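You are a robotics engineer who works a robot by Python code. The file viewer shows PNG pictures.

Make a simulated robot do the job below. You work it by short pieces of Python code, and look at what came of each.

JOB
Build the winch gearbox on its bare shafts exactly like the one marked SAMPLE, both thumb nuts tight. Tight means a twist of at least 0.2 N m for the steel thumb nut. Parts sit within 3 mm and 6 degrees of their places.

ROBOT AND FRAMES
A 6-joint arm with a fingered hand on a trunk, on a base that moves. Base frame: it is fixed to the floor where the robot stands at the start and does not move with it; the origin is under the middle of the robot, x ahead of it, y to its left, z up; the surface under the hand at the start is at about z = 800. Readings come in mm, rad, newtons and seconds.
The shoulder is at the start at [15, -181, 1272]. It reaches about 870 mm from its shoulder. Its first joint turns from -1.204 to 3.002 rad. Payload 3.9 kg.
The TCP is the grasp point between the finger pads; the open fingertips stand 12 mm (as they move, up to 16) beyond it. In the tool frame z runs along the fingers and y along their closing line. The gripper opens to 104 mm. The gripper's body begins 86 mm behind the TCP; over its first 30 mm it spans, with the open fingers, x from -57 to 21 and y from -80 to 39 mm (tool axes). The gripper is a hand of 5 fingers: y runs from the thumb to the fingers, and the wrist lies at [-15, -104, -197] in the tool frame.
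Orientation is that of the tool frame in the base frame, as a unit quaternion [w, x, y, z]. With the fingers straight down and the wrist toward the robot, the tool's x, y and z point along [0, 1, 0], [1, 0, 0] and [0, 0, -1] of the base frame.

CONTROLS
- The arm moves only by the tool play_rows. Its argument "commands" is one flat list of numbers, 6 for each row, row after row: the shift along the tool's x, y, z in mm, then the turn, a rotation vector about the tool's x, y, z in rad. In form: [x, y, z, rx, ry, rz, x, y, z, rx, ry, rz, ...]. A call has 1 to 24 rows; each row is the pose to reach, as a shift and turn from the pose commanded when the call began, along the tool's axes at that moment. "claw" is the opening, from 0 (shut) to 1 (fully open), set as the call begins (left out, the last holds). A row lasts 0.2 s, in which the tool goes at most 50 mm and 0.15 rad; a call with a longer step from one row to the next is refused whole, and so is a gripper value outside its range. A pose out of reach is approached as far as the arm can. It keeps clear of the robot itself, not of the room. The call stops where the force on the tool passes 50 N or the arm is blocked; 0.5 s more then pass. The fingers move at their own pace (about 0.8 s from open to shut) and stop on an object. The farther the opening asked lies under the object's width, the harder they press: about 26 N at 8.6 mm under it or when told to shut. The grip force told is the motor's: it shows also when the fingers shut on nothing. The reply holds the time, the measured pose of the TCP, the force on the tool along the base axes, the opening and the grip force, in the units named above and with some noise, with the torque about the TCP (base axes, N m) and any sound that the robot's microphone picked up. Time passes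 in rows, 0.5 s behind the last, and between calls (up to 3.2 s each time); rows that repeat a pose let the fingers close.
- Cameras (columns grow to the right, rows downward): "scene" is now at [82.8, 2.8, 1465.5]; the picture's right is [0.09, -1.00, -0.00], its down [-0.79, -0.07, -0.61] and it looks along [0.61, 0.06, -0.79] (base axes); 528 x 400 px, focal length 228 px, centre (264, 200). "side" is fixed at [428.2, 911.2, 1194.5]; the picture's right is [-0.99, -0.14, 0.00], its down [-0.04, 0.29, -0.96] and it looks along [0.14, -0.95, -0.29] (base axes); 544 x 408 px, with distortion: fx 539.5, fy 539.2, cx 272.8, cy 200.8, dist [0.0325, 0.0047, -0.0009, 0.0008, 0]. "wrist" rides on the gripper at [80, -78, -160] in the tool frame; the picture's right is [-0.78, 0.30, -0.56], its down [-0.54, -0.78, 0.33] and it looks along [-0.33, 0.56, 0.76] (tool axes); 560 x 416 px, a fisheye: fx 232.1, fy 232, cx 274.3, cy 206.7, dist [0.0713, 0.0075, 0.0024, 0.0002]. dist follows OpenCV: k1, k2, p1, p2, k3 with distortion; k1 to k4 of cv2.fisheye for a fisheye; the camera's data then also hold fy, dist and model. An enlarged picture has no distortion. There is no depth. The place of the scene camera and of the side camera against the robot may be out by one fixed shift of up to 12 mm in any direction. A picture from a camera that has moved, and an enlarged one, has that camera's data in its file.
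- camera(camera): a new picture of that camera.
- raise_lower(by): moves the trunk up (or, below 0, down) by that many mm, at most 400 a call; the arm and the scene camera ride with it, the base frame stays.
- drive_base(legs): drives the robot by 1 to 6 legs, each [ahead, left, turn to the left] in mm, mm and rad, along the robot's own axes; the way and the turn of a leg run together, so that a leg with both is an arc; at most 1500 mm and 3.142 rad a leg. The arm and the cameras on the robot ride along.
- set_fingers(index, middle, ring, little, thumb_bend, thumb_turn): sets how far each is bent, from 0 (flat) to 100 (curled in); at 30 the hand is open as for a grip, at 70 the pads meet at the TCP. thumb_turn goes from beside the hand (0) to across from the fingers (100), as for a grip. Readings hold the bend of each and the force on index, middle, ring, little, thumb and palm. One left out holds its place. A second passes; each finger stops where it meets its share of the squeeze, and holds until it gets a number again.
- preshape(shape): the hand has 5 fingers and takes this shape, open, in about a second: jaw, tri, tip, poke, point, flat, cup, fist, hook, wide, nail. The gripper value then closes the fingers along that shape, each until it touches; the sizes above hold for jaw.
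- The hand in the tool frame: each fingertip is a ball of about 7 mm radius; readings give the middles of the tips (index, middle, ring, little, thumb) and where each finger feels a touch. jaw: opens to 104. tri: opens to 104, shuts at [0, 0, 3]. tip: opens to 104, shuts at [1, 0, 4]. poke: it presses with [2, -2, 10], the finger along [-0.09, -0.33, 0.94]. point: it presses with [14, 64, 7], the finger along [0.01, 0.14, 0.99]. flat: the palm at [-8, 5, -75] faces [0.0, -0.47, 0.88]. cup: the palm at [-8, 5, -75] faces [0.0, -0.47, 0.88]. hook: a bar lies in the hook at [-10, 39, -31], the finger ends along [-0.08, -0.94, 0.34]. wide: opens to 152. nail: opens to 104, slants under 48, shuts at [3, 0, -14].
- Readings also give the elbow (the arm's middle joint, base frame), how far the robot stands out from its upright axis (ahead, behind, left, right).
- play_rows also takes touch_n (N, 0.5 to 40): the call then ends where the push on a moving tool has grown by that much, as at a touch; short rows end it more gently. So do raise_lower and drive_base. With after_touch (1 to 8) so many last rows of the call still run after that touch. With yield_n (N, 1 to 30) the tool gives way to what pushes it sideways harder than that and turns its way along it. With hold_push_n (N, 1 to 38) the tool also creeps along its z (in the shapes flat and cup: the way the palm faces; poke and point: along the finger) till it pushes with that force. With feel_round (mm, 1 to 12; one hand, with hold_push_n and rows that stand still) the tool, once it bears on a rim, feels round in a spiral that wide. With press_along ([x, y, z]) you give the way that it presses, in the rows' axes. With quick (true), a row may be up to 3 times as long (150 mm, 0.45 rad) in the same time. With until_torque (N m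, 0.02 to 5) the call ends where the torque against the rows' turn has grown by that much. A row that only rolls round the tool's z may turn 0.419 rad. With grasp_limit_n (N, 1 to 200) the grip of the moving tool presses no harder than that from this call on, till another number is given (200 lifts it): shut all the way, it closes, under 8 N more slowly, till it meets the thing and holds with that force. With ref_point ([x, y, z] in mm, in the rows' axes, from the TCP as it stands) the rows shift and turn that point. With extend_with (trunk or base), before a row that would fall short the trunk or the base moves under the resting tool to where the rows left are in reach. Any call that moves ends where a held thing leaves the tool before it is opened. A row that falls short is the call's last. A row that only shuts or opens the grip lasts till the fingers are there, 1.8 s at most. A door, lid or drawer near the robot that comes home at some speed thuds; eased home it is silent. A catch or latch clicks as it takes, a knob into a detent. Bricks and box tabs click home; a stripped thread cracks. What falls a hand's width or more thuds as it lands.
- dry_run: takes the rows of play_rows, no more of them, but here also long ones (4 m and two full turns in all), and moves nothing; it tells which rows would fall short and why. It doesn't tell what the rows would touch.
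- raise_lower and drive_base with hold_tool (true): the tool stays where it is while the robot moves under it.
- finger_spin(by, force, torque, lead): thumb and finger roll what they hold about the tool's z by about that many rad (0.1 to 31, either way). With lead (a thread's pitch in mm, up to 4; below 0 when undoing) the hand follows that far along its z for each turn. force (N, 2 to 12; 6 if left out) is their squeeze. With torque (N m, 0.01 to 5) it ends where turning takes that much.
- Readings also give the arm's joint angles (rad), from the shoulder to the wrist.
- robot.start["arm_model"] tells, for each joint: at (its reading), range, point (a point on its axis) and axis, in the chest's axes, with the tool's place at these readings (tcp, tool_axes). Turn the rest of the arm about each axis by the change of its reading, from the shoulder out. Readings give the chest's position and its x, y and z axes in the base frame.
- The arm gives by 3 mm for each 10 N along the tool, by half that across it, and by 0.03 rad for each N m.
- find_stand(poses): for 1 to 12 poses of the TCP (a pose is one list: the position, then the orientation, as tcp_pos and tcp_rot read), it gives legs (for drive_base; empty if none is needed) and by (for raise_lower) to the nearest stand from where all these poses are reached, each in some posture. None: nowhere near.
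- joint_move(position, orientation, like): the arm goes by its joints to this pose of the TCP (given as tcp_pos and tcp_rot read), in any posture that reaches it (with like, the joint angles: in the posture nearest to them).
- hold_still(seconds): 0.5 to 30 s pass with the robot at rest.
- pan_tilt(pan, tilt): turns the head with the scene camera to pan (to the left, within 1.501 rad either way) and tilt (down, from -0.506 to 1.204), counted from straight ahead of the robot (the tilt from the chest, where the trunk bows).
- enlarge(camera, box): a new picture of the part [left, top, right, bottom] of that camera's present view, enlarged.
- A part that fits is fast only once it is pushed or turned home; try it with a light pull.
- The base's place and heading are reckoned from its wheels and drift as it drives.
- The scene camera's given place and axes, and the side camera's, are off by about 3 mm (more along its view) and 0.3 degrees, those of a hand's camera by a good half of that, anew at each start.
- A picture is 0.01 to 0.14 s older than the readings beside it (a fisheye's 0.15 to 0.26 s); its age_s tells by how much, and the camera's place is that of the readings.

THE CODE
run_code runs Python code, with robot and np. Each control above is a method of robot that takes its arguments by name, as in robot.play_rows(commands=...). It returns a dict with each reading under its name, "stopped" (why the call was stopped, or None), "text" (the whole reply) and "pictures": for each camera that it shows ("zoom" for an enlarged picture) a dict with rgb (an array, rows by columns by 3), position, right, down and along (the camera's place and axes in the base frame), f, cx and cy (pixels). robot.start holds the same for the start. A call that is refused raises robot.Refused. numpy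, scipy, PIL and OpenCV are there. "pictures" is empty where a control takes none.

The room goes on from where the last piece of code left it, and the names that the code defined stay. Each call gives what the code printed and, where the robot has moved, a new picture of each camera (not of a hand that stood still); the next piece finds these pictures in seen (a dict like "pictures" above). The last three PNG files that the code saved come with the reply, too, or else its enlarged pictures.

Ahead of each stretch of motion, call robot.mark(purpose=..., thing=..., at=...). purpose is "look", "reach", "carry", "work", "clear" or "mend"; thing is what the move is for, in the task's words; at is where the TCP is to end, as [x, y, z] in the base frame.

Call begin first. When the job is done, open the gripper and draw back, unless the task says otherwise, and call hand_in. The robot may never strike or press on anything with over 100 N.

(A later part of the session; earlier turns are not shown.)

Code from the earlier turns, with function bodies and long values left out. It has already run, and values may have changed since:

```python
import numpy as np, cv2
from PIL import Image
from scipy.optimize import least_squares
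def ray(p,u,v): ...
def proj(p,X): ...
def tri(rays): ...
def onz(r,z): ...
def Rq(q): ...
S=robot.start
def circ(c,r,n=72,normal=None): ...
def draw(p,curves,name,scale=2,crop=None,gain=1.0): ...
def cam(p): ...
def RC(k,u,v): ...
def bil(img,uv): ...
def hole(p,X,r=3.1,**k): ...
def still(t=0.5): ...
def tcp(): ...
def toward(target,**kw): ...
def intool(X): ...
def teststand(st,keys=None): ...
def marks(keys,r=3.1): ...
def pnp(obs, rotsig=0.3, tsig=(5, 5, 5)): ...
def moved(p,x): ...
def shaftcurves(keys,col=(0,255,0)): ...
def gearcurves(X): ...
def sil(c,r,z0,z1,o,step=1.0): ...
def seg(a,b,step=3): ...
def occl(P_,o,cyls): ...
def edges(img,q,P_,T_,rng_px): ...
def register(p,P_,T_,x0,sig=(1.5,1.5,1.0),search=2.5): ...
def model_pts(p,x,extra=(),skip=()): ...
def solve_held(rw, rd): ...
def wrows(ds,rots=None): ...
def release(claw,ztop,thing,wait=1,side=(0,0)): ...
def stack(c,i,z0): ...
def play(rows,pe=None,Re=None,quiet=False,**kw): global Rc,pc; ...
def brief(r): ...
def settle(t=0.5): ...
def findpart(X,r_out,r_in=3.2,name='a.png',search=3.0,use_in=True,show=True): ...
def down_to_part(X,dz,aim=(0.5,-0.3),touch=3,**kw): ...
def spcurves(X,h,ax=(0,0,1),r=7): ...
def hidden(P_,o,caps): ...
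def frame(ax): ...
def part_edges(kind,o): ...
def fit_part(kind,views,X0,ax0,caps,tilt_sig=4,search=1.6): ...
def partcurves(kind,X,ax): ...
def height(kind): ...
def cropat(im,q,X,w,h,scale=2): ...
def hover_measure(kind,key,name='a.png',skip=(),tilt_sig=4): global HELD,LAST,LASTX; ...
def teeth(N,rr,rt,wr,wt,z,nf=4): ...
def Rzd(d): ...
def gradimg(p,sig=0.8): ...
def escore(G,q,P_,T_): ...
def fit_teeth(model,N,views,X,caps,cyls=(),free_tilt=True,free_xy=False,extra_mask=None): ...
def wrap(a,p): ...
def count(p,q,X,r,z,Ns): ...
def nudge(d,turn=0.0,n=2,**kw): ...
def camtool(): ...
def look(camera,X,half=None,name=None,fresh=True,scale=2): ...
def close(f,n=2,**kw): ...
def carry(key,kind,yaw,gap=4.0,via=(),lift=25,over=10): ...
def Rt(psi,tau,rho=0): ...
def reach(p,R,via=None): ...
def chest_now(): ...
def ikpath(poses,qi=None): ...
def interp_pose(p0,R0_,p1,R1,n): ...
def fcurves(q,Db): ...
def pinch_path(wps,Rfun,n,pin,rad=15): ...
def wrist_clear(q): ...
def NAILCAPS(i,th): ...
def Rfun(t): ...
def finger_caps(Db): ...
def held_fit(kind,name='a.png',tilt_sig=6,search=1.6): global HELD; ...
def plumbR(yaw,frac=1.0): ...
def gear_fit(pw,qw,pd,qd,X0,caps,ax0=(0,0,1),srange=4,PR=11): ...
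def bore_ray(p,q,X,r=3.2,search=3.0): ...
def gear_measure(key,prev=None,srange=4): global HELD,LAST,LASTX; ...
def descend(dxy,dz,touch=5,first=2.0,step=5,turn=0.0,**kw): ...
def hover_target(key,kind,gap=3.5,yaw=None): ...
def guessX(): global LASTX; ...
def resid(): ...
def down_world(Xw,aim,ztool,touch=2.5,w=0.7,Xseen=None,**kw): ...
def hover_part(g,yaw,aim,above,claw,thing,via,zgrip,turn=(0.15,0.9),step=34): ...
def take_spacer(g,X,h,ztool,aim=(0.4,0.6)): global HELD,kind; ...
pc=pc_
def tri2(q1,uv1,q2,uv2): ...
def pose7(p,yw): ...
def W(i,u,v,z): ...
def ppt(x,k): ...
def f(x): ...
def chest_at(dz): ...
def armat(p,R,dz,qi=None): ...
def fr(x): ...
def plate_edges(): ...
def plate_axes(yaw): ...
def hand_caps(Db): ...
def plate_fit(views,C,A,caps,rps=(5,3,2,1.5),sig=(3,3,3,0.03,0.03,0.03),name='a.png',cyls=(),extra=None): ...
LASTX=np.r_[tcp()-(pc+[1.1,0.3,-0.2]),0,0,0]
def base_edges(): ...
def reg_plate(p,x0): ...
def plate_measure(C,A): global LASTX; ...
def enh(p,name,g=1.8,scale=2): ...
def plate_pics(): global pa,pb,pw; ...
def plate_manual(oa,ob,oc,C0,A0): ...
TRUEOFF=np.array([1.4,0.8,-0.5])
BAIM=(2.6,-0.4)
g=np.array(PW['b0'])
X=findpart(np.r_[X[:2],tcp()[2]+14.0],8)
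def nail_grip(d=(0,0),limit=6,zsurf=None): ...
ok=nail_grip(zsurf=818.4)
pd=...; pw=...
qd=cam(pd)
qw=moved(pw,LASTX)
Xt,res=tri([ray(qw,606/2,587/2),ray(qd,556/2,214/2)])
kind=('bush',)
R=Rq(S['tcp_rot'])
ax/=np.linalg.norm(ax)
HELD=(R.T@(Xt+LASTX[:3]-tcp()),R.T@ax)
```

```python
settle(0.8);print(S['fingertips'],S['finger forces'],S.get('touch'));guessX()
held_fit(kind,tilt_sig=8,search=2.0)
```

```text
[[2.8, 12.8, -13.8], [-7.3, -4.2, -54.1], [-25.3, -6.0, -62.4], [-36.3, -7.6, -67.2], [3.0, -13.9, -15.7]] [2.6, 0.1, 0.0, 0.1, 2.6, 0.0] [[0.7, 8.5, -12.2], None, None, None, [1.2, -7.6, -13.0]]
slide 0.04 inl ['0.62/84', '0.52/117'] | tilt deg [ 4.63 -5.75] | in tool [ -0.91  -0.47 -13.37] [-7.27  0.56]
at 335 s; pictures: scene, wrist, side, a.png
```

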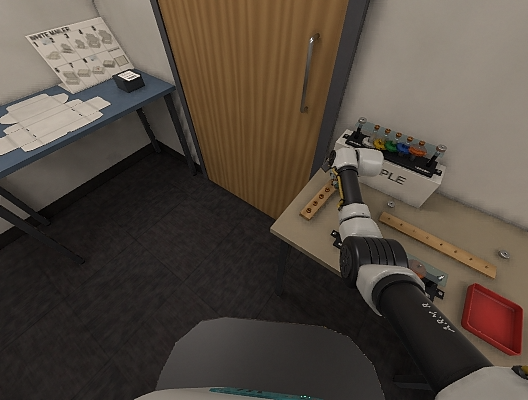

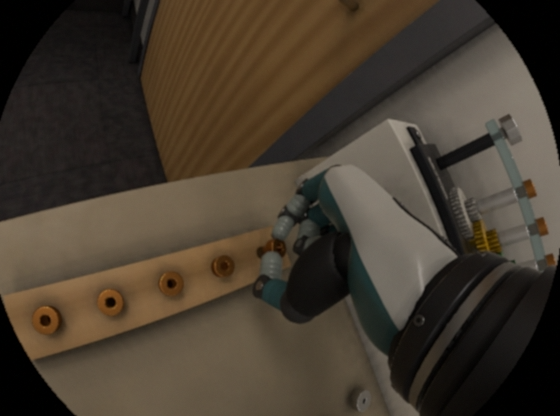

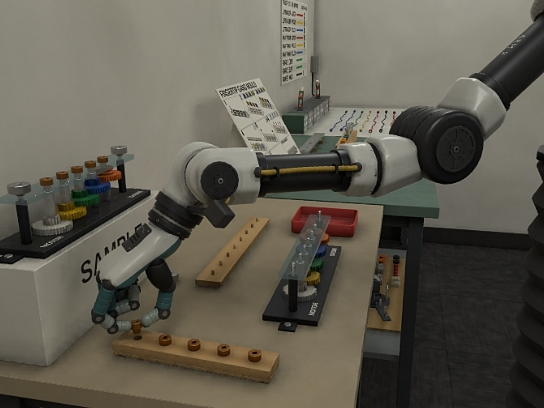

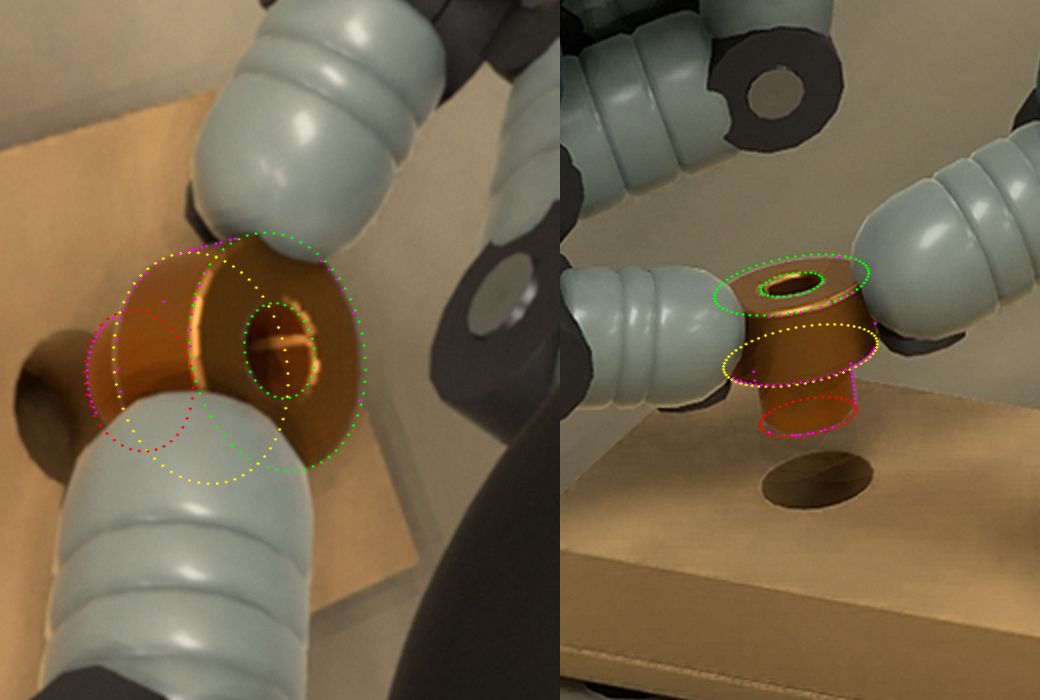

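```python
R=Rq(S['tcp_rot']);Xw=tcp()+R@HELD[0]-LASTX[:3];B=Xw-R@HELD[1]*15
pd=look('side',Xw-[0,0,14],27);qd=cam(pd)
H=np.array([693,324.5,818.4]);best=None
G=gradimg(pd);t_=np.linspace(0,2*np.pi,60,endpoint=False);Tn=np.stack([-np.sin(t_),np.cos(t_),0*t_],1)
for rr in (5.5,5.75,6,6.25):
  for dx in np.arange(-4,4,0.2):
    for dy in np.arange(-5,5,0.25):
        s_=escore(G,qd,H+[dx,dy,0]+np.stack([rr*np.cos(t_),rr*np.sin(t_),0*t_],1),Tn)
        if best is None or s_>best[0]: best=(s_,dx,dy,rr)
H=H+[best[1],best[2],0];print(best,H,'bottom',B,'off',B-H)
draw(qd,[circ(H,best[3],60),circ(B,5,40)],'a.png',gain=1.3)
```

```text
(np.float64(4.5695321559990125), np.float64(-0.19999999999999662), np.float64(-0.5), 5.75) [692.8 324.  818.4] bottom [693.1  324.52 826.29] off [0.3  0.52 7.89]
at 335 s; pictures: a.png
```

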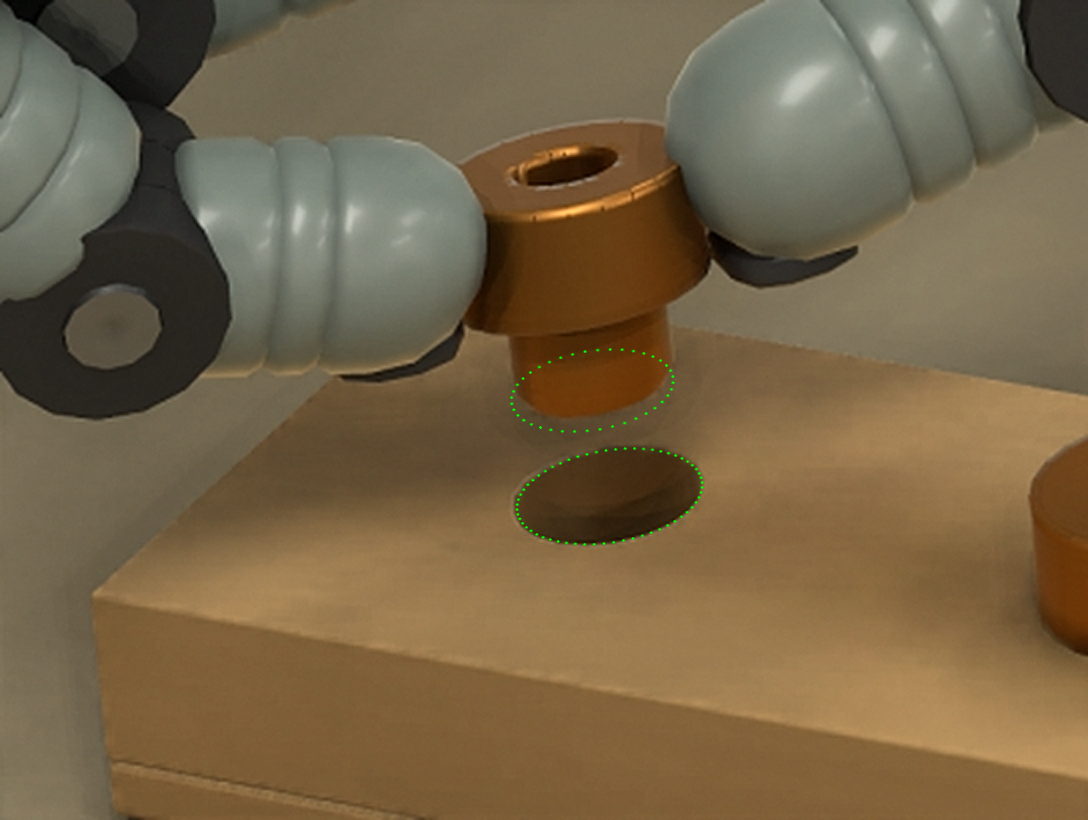

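```python
robot.mark(purpose='mend',thing='bronze bushing',at=[692.5,322.0,811.0])
r=play(wrows([[-0.3,-0.2,-2],[-0.4,-0.2,-5],[-0.4,-0.2,-8],[-0.5,0,-11],[-0.6,0.1,-13],[-0.6,0.1,-14.6]]),touch_n=2.0)
r=play([[0,0,0,0,0,0]]*2,claw=0.21)
Xg=tcp()+Rq(S['tcp_rot'])@np.array([1,-0.4,-13.5])
X=findpart(Xg,7.7,r_in=3.3)
pd=look('side',np.r_[H[:2],824],30,'b.png')
```

```text
t 336.4 | pos [693.2, 324.0, 810.9] cmd [692.19 323.38 813.7 ] | F [0.6, 1.2, 0.5] | w 11.7 gf 3.0 ff [2.4, 0.1, 0.1, 0.0, 1.7, 0.0] | tips [4.0, 12.2, -13.5] [3.3, -14.7, -15.7]
   > touch: [[1.1, 4.9, -10.6], -, -, -, [0.3, -6.8, -14.6]]
t 337.9 | pos [694.1, 322.8, 811.0] cmd [692.19 323.38 813.7 ] | F [-0.1, -0.5, -0.1] | w 21.6 gf 0.0 ff [0.1, 0.0, 0.0, 0.0, 0.1, 0.0] | tips [2.9, 17.4, -14.2] [3.1, -19.3, -15.4]
   > mean force: [0.18, 0.27, 0.21]
part [694.64 321.27 824.5 ] in tool [ -1.54  -0.41 -13.5 ] score 1.86
at 338 s; pictures: scene, wrist, side, a.png, b.png
```

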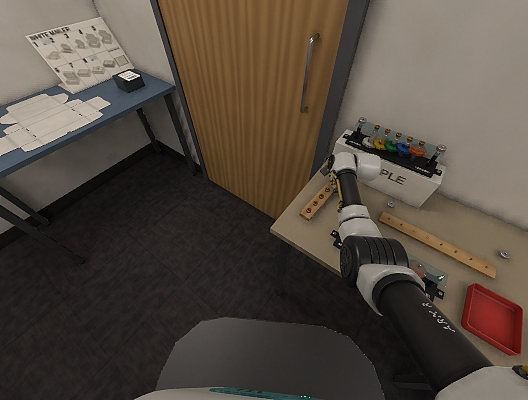

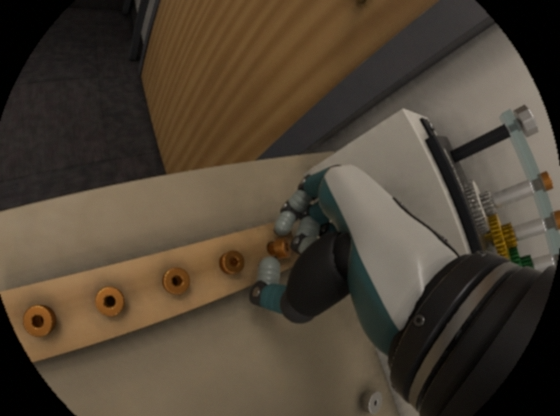

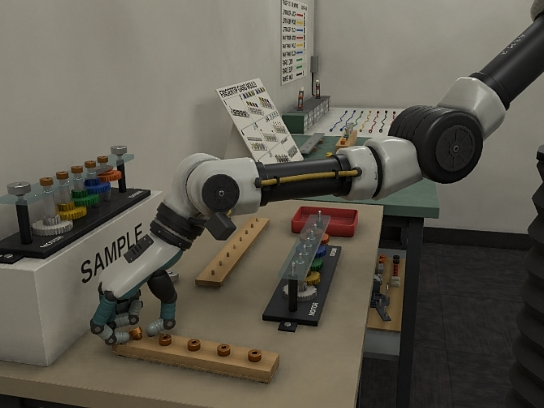

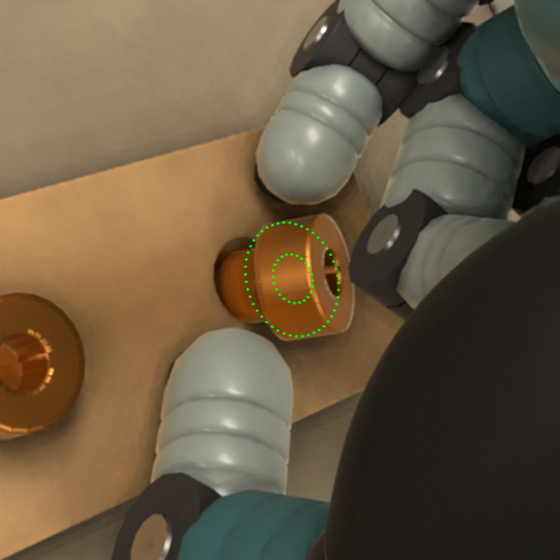

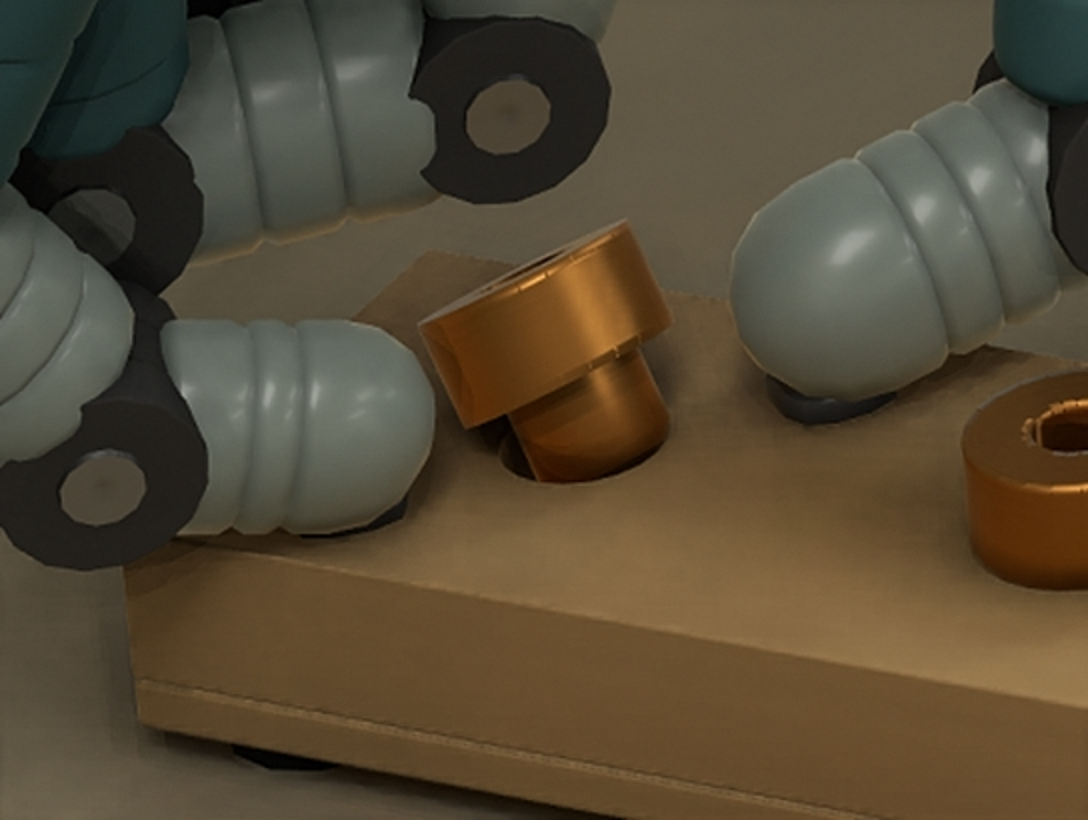

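```python
R=Rq(S['tcp_rot']);print(tcp(),pc)
pw=look('wrist',tcp()+R@np.array([-1,0,-10.]));pd=look('side',np.r_[H[:2],824],24)
enh(pw,'a.png',1.3);enh(pd,'b.png',1.6)
```

```text
[694.1 322.8 811. ] [692.19 323.38 813.7 ]
at 338 s; pictures: a.png, b.png
```

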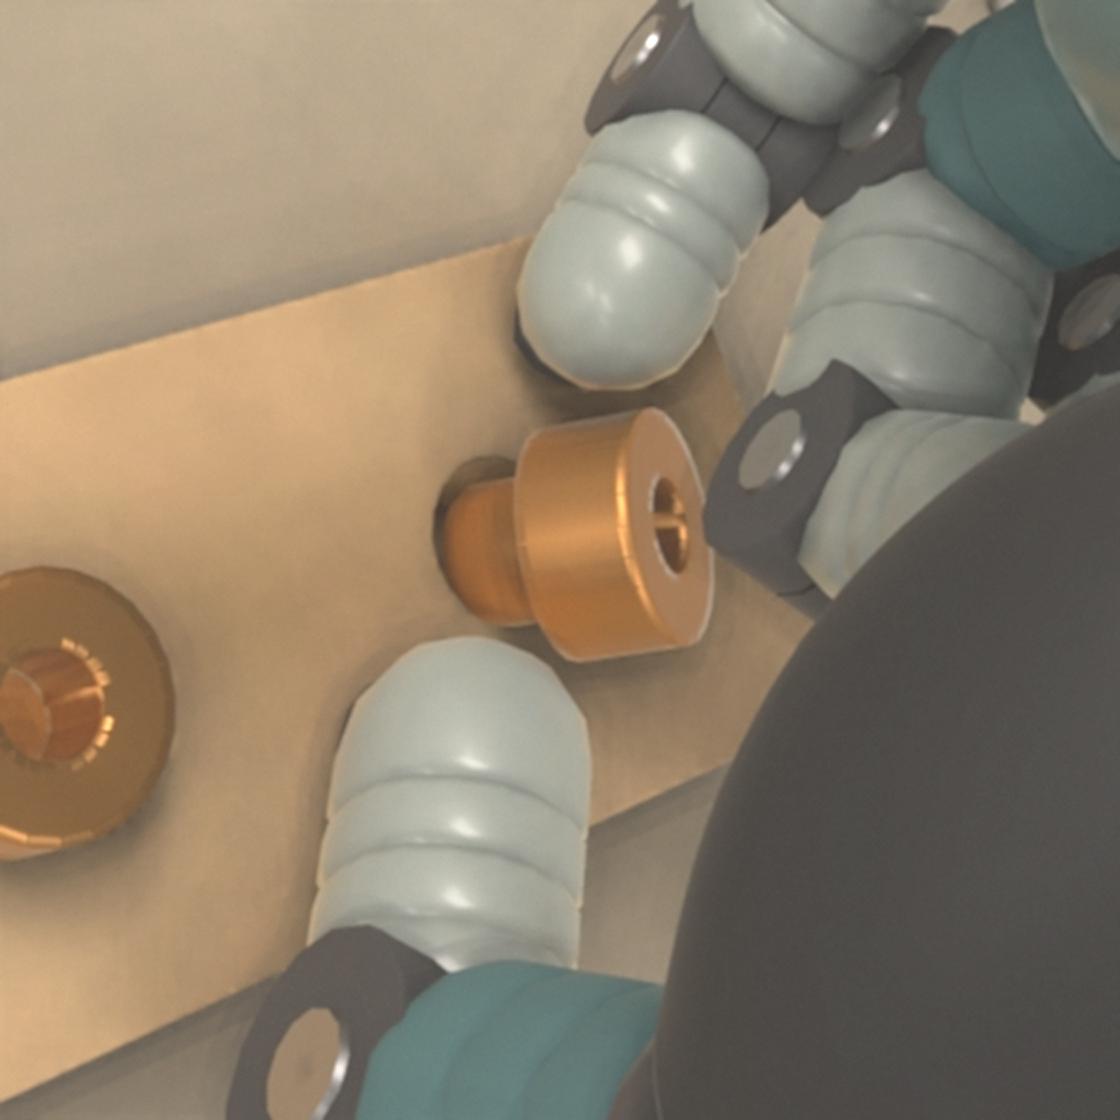

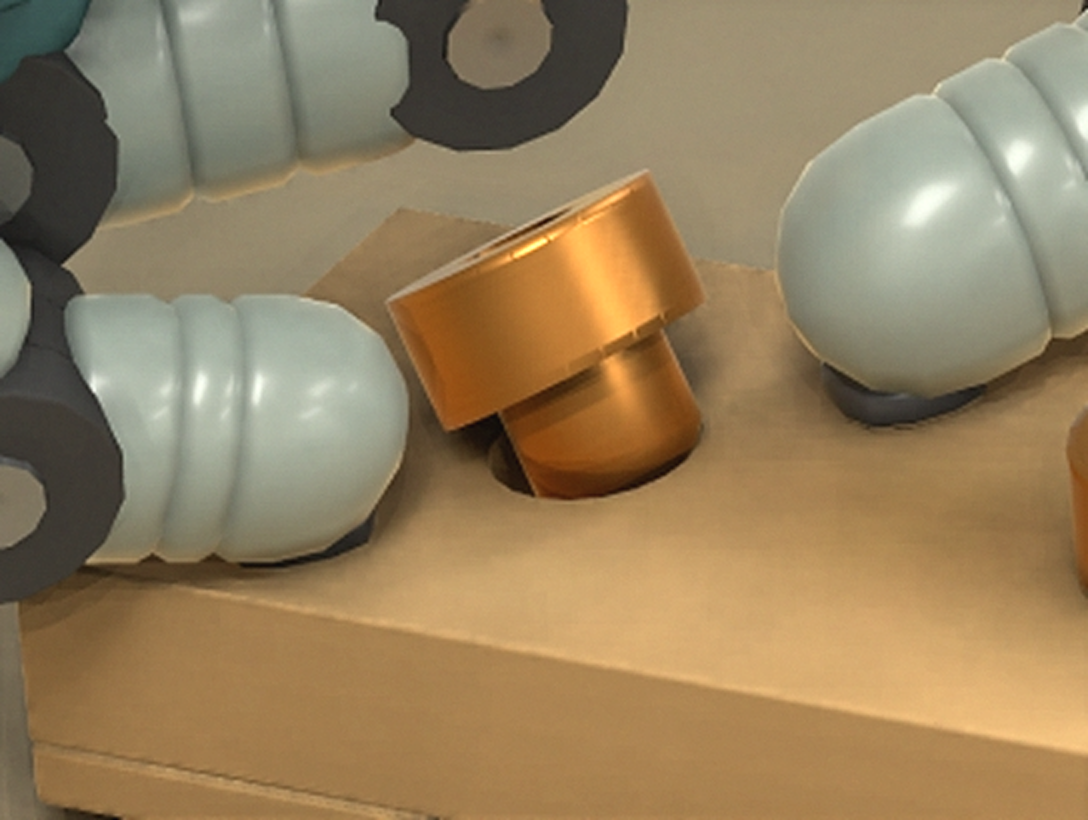

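```python
qd=cam(pd)
def tt(a,b,x): return tri([ray(moved(pw,np.r_[x,0,0,0]),a[0]/2,a[1]/2),ray(qd,b[0]/2,b[1]/2)])
obs_={'top':((670,525),(520,236)),'thumb':((463,762),(925,250)),'index':((617,291),(272,430))}
Hs=onz(ray(qd,597/2,441/2),818.4);print('hole',Hs)
def f(x):
    o=[]
    for k,(a,b) in obs_.items():
        Xx,res=tt(a,b,x);o.append(res[0])
        if k=='thumb': o.append([(R.T@(Xx+x-tcp()))[2]+14.6])
        if k=='index': o.append([(R.T@(Xx+x-tcp()))[2]+12.8])
    o.append((proj(moved(pw,np.r_[x,0,0,0]),Hs)-np.array([507,542])/2)/7);o.append(np.array(x)/10)
    return np.concatenate([np.ravel(v) for v in o])
r_=least_squares(f,np.zeros(3));x=r_.x;print(x,r_.fun.round(2));LASTX=np.r_[x,0,0,0];T0=tcp()-x;print('true-cmd',T0-pc)
for k,(a,b) in obs_.items():
    Xx,res=tt(a,b,x);print(k,Xx,R.T@(Xx-T0))
print('hole in tool',R.T@(Hs-T0))
Xt=tt(*obs_['top'],x)[0];ax=Xt-(Hs+[0,0,-1]);ax/=np.linalg.norm(ax);ax=ax*[1.1,1.1,1];ax/=np.linalg.norm(ax)
HELD=(R.T@(Xt-T0),R.T@ax);held_fit(kind,tilt_sig=10,search=1.0)
print('head centre in tool',HELD[0]-4*HELD[1],'bottom',HELD[0]-15*HELD[1],'tilt',np.degrees(np.arccos(-HELD[1][2])))
```

```text
hole [692.94 323.5  818.4 ]
[ 0.47 -0.38 -1.07] [-0.01  0.   -0.01  0.04  0.    0.03  0.07 -0.02  0.   -0.01 -0.09 -0.   -0.02  0.05 -0.04 -0.11]
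true-cmd [ 1.44 -0.2  -1.63]
top [698.02 319.99 829.06] [ -5.13   1.74 -16.99]
thumb [676.41 314.22 826.53] [  2.9  -19.14 -14.53]
index [706.67 335.33 825.03] [  2.19  17.74 -12.89]
hole in tool [ 0.68 -0.34 -6.33]
slide 0.17 inl ['0.54/156', '0.44/156'] | tilt deg [ 24.9  -14.48] | in tool [ -5.36   1.6  -16.94] [-26.26  11.81]
head centre in tool [ -3.53   0.77 -13.49] bottom [ 1.51 -1.5  -3.98] tilt 30.170791879443787
at 338 s; pictures: a.png
```

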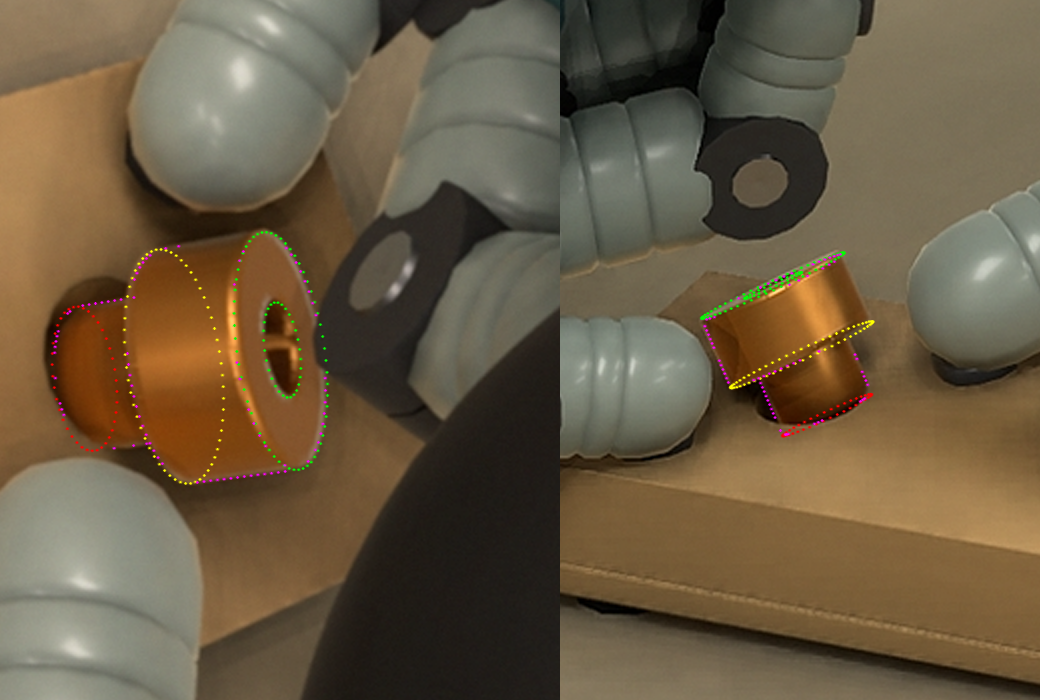

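```python
pc[2]=812.6
r=play([[-2.5,0.8,-0.7,0,0,0],[-5.0,1.3,-0.7,0,0,0],[-5.9,1.4,-0.5,0,0,0]],touch_n=1.5)
def bush_state(tsig=10):
    global HELD,LASTX
    held_fit(kind,tilt_sig=tsig,search=2.0)
    print('head centre in tool',HELD[0]-4*HELD[1],'bottom',HELD[0]-15*HELD[1],'tilt',np.degrees(np.arccos(-HELD[1][2])))
Xworld=T0+R@HELD[0]
LASTX=np.r_[tcp()-(pc+[1.44,-0.2,-0.5]),0,0,0]
HELD=(R.T@(Xworld+LASTX[:3]-tcp()),HELD[1]);bush_state()
```

```text
t 338.8 | pos [697.9, 319.5, 809.8] cmd [696.79 319.43 813.1 ] | F [-0.2, -1.1, -0.7] | w 21.6 gf 0.1 ff [0.0, 0.0, 0.0, 0.0, 0.0, 0.0] | tips [2.9, 17.4, -14.2] [3.1, -19.3, -15.4]
slide 1.40 inl ['0.59/150', '0.54/156'] | tilt deg [ 24.83 -13.49] | in tool [ -2.53   0.61 -15.91] [-25.42  12.33]
head centre in tool [ -0.76  -0.25 -12.43] bottom [ 4.12 -2.61 -2.86] tilt 29.545340941009375
at 339 s; pictures: scene, wrist, side, a.png
```

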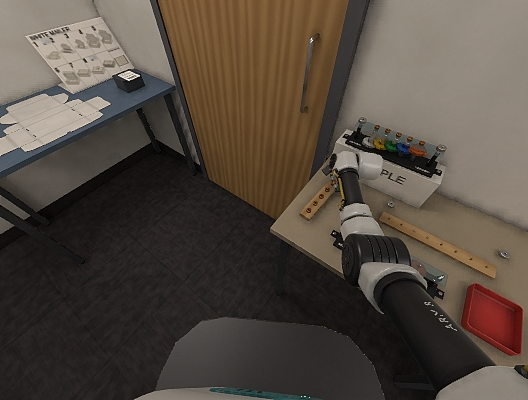

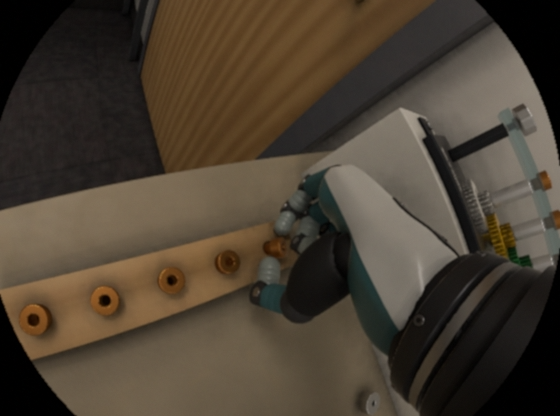

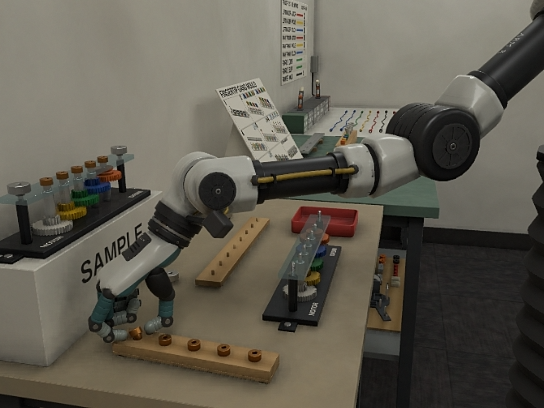

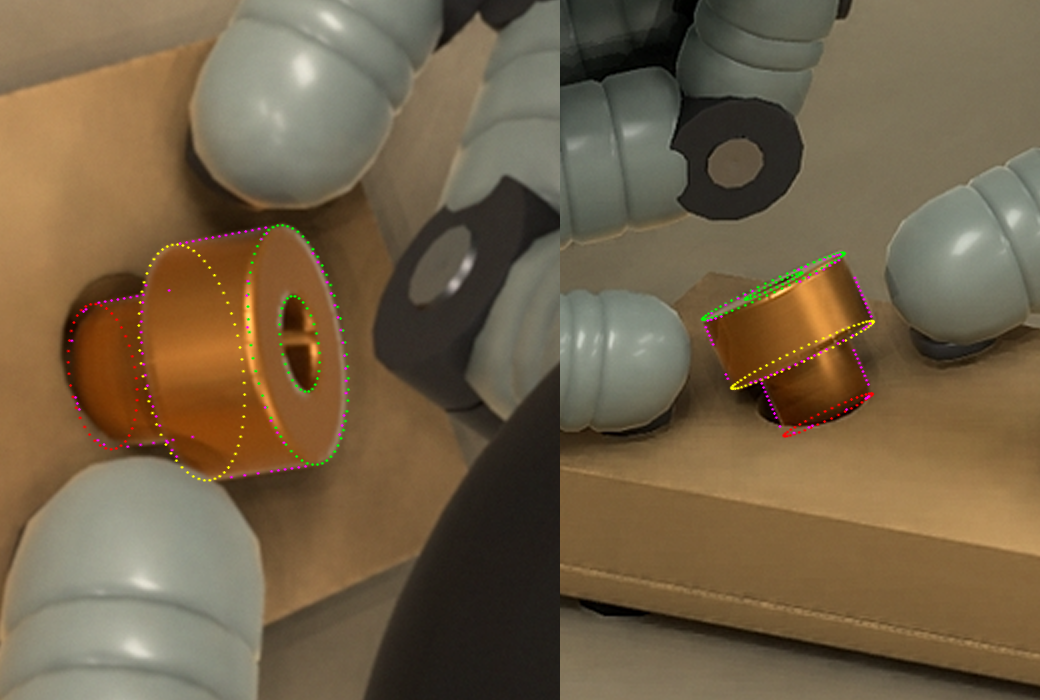

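```python
def ball_in(p,q,X,r,dirs,search=3.0):
    """image centre of a fingertip ball near X; dirs: world direction in which its outline is free"""
    G=gradimg(p);d=X-q['position'];d/=np.linalg.norm(d);e1=np.array(dirs,float);e1-=d*(e1@d);e1/=np.linalg.norm(e1);e2=np.cross(d,e1)
    t=np.radians(np.linspace(-85,85,40));P=np.outer(np.cos(t),e1)+np.outer(np.sin(t),e2);T=np.outer(-np.sin(t),e1)+np.outer(np.cos(t),e2);best=None
    for a in np.arange(-search,search+.01,0.2):
        for b in np.arange(-search,search+.01,0.2):
            s_=escore(G,q,X+a*e1+b*e2+r*P,T)
            if best is None or s_>best[0]: best=(s_,a,b)
    Xn=X+best[1]*e1+best[2]*e2
    return Xn,Xn+r*P,best[0]
def two_view_hand(Xfocus,name='b.png',half=30):
    """true place of the TCP (LASTX) and of both balls in the tool, from the side and hand cameras"""
    global LASTX
    R=Rq(S['tcp_rot']);F=np.array(S['fingertips']);ti=np.array([2.3,F[0][1]+0.4,-12.9]);th=np.array([2.8,F[4][1],-14.5])
    pw=look('wrist',Xfocus+LASTX[:3]);pd=look('side',Xfocus,half);qd=cam(pd);qw=moved(pw,LASTX);T0=tcp()-LASTX[:3];rw=[];rd=[];cw=[];cd=[]
    for tpt,rr,sg in ((ti,6.7,-1),(th,7.9,1)):
        a,pa_,s1_=ball_in(pw,qw,T0+R@tpt,rr,sg*R[:,1],2.0);b,pb_,s2_=ball_in(pd,qd,T0+R@tpt,rr,sg*R[:,1],3.4)
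        rw.append(proj(qw,a));rd.append(proj(qd,b));cw.append((pa_,(255,0,255)));cd.append((pb_,(255,0,255)))
    def f(x,raw=False):
        o=[];out=[]
        for a,b,tpt in zip(rw,rd,(ti,th)):
            Xx,res=tri([ray(moved(pw,np.r_[x,0,0,0]),*np.ravel(a)),ray(qd,*np.ravel(b))]);tl=R.T@(Xx+x-tcp());o+= [res[0],[(tl[2]-tpt[2])*0.7]];out.append(tl)
        return out if raw else np.concatenate([np.ravel(v) for v in o]+[(x-LASTX[:3])/6])
    x=least_squares(f,LASTX[:3]).x;print('balls in tool',f(x,True),'true-cmd',tcp()-x-pc,'res',np.abs(f(x)[:8]).max().round(2))
    Image.fromarray(np.hstack([draw(qw,cw,None,scale=1,gain=1.3),cv2.resize(draw(qd,cd,None,scale=1,gain=1.3),(743,560))])).save(name)
    LASTX=np.r_[x,0,0,0]
two_view_hand(Xworld-[0,0,5])
HELD=(R.T@(Xworld+LASTX[:3]-tcp()),HELD[1]);bush_state()
```

```text
balls in tool [array([  2.68,  16.87, -13.23]), array([  2.43, -19.17, -14.22])] true-cmd [ 1.32 -0.45 -0.49] res 0.23
slide 1.35 inl ['0.51/152', '0.56/156'] | tilt deg [ 24.84 -13.73] | in tool [ -2.74   0.73 -15.65] [-25.62  12.2 ]
head centre in tool [ -0.95  -0.12 -12.17] bottom [ 3.97 -2.46 -2.62] tilt 29.68515817608382
at 339 s; pictures: b.png, a.png
```

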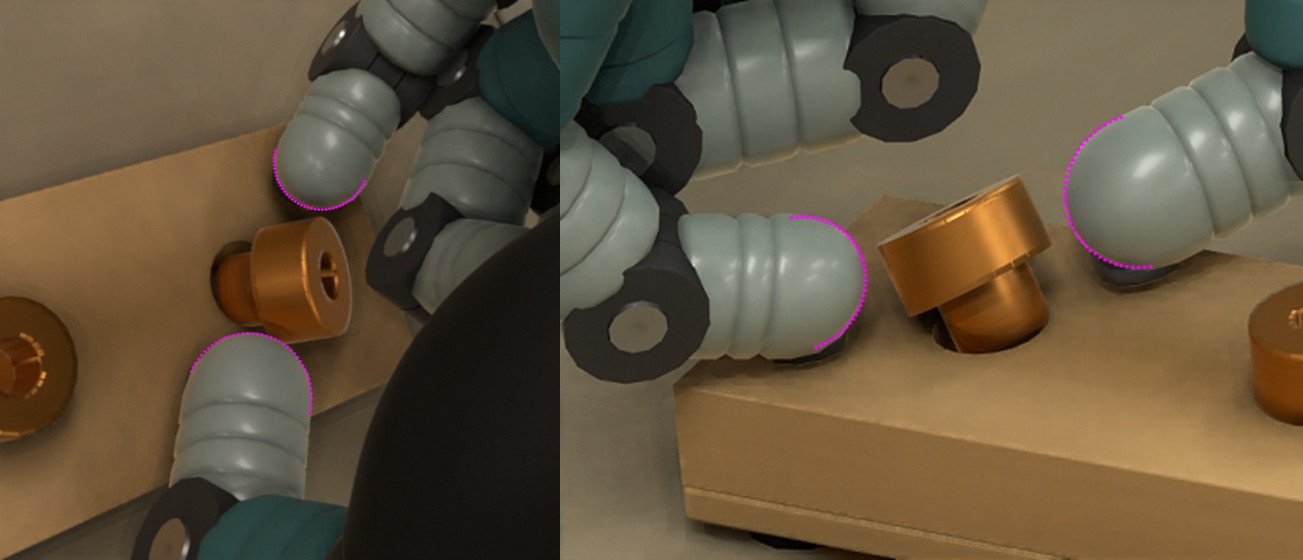

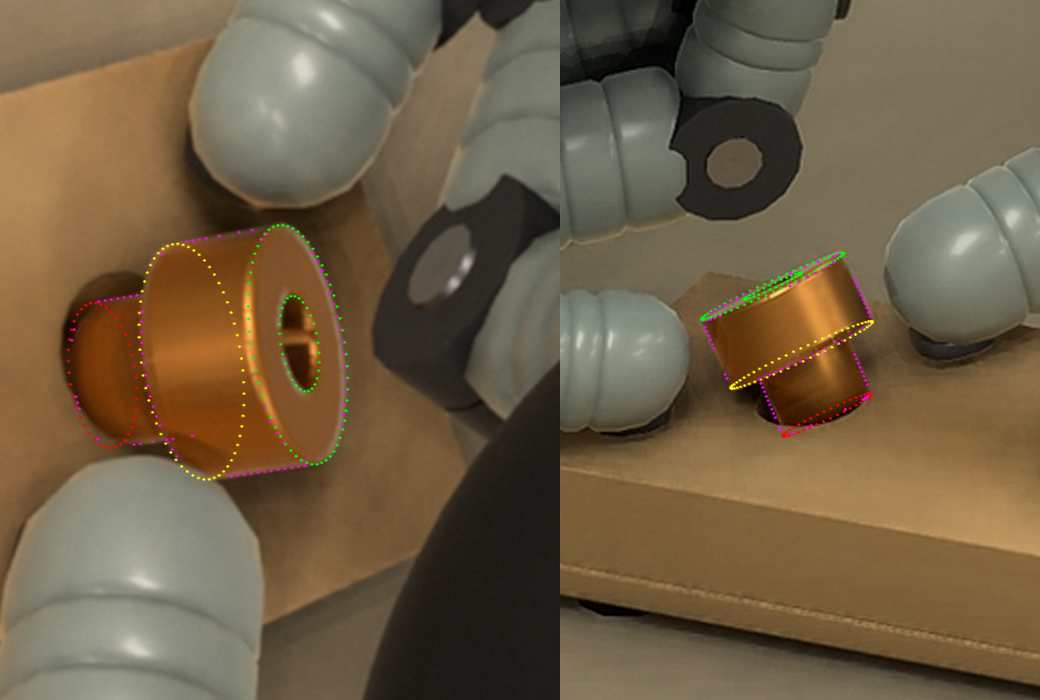

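```python
settle(0.5)
LASTX=np.r_[tcp()-(pc+[1.44,-0.2,-0.5]),0,0,0];R=Rq(S['tcp_rot'])
HELD=(R.T@(Xworld+LASTX[:3]-tcp()),HELD[1]);print(HELD[0]);bush_state()
```

```text
[  0.54   0.2  -16.4 ]
slide 0.20 inl ['0.55/150', '0.51/156'] | tilt deg [ 24.89 -13.74] | in tool [  0.16   0.34 -16.27] [-25.66  12.24]
head centre in tool [  1.95  -0.51 -12.8 ] bottom [ 6.87 -2.86 -3.25] tilt 29.746779204008163
at 339 s; pictures: scene, wrist, side, a.png
```

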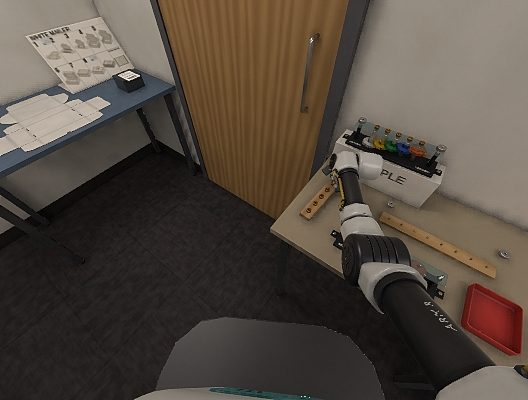

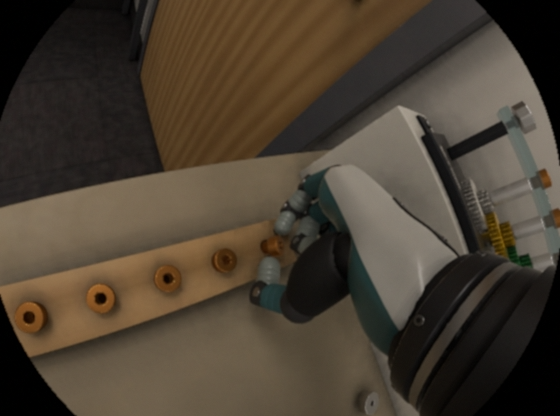

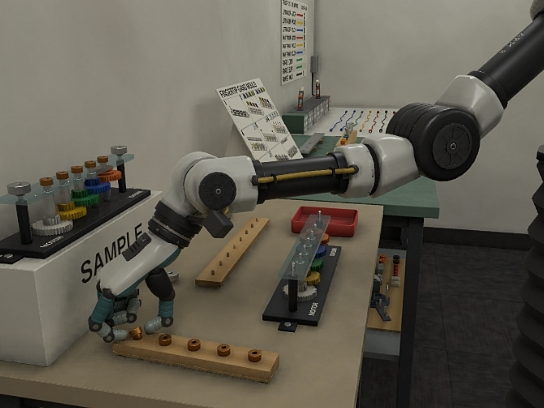

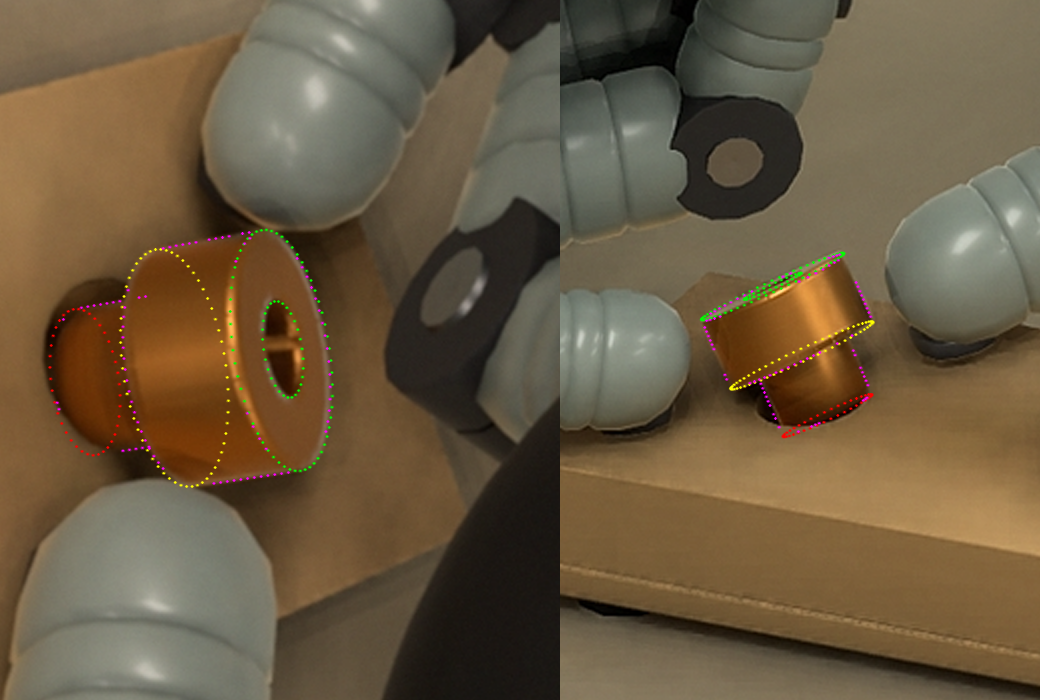

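```python
r=play([[-1.1,0,0.3,0,0,0]],quiet=True)
r=play([[0,0,0,0,0,0]]*2,claw=0,grasp_limit_n=5)
print(S['fingertips'],S['finger forces'],S.get('touch'))
LASTX=np.r_[tcp()-(pc+[1.44,-0.2,-0.5]),0,0,0]
HELD=(np.array([1.3,0,-16.5]),np.array([-0.42,0.12,-0.9]));bush_state(12)
```

```text
t 341.5 | pos [699.2, 317.2, 809.8] cmd [697.43 318.54 812.8 ] | F [0.6, 0.4, 0.4] | w 9.0 gf 3.1 ff [2.0, 0.0, 0.1, 0.1, 1.9, 0.1] | tips [2.8, 9.7, -13.5] [4.2, -13.7, -15.9]
   > mean force: [0.15, -0.04, 0.37]
   > touch: [[6.4, 4.9, -11.7], -, -, -, [6.1, -7.2, -14.0]]
[[2.8, 9.7, -13.5], [-8.0, -3.9, -53.3], [-25.0, -6.1, -60.2], [-35.9, -6.7, -65.9], [4.2, -13.7, -15.9]] [2.0, 0.0, 0.1, 0.1, 1.9, 0.1] [[6.4, 4.9, -11.7], None, None, None, [6.1, -7.2, -14.0]]
slide 3.79 inl ['0.26/85', '0.46/98'] | tilt deg [ 16.74 -17.61] | in tool [  3.15   0.35 -19.52] [-24.     3.38]
head centre in tool [  4.82   0.12 -15.89] bottom [ 9.43 -0.53 -5.93] tilt 25.020744601336844
at 341 s; pictures: scene, wrist, side, a.png
```

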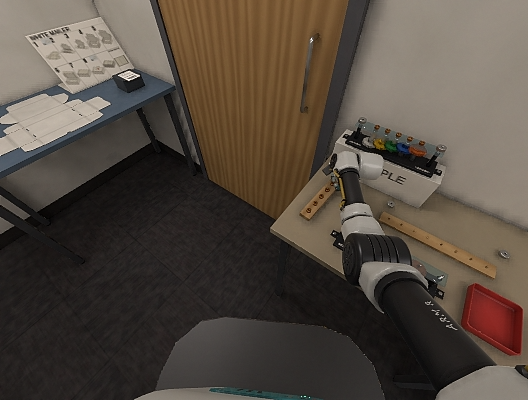

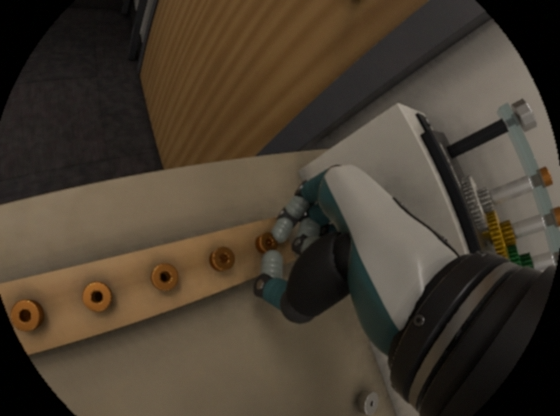

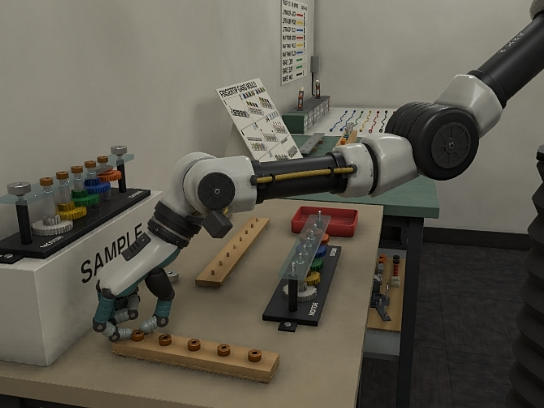

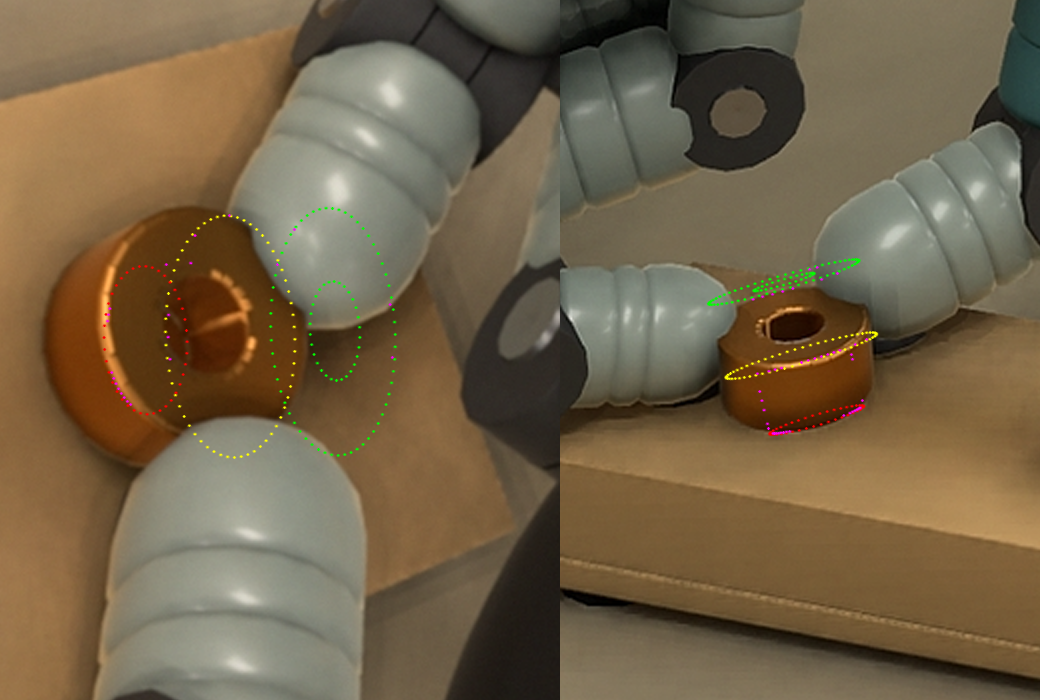

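```python
r=play([[0,0,0,0,0,0],[2.5,-0.5,0,0,0,0],[5.0,-0.9,0.3,0,0,0]],claw=0.21);settle()
def bush_here(x0=(2.6,-0.5,-13.5)):
    global HELD,LASTX
    LASTX=np.r_[tcp()-(pc+TRUEOFF),0,0,0];R=Rq(S['tcp_rot'])
    Xg=tcp()+R@np.array(x0);Xg[2]=826.6+LASTX[2]
    X=findpart(Xg,7.8,r_in=3.3,name='b.png');return X
TRUEOFF=np.array([1.4,0.0,-0.5])
X=bush_here()
pd=look('side',np.r_[H[:2],824],30,'a.png')
```

```text
t 343.2 | pos [694.5, 321.4, 811.2] cmd [693.77 322.05 812.5 ] | F [1.0, -0.3, 1.3] | w 22.4 gf 0.1 ff [1.0, 0.0, 0.0, 0.0, 1.2, 0.0] | tips [2.4, 18.9, -14.7] [1.8, -18.4, -14.5]
   > touch: [[6.0, 14.2, -7.2], -, -, -, [1.3, -17.8, -7.5]]
part [691.  323.9 825.5] in tool [  4.17  -1.71 -14.61] score 2.81
at 344 s; pictures: scene, wrist, side, b.png, a.png
```

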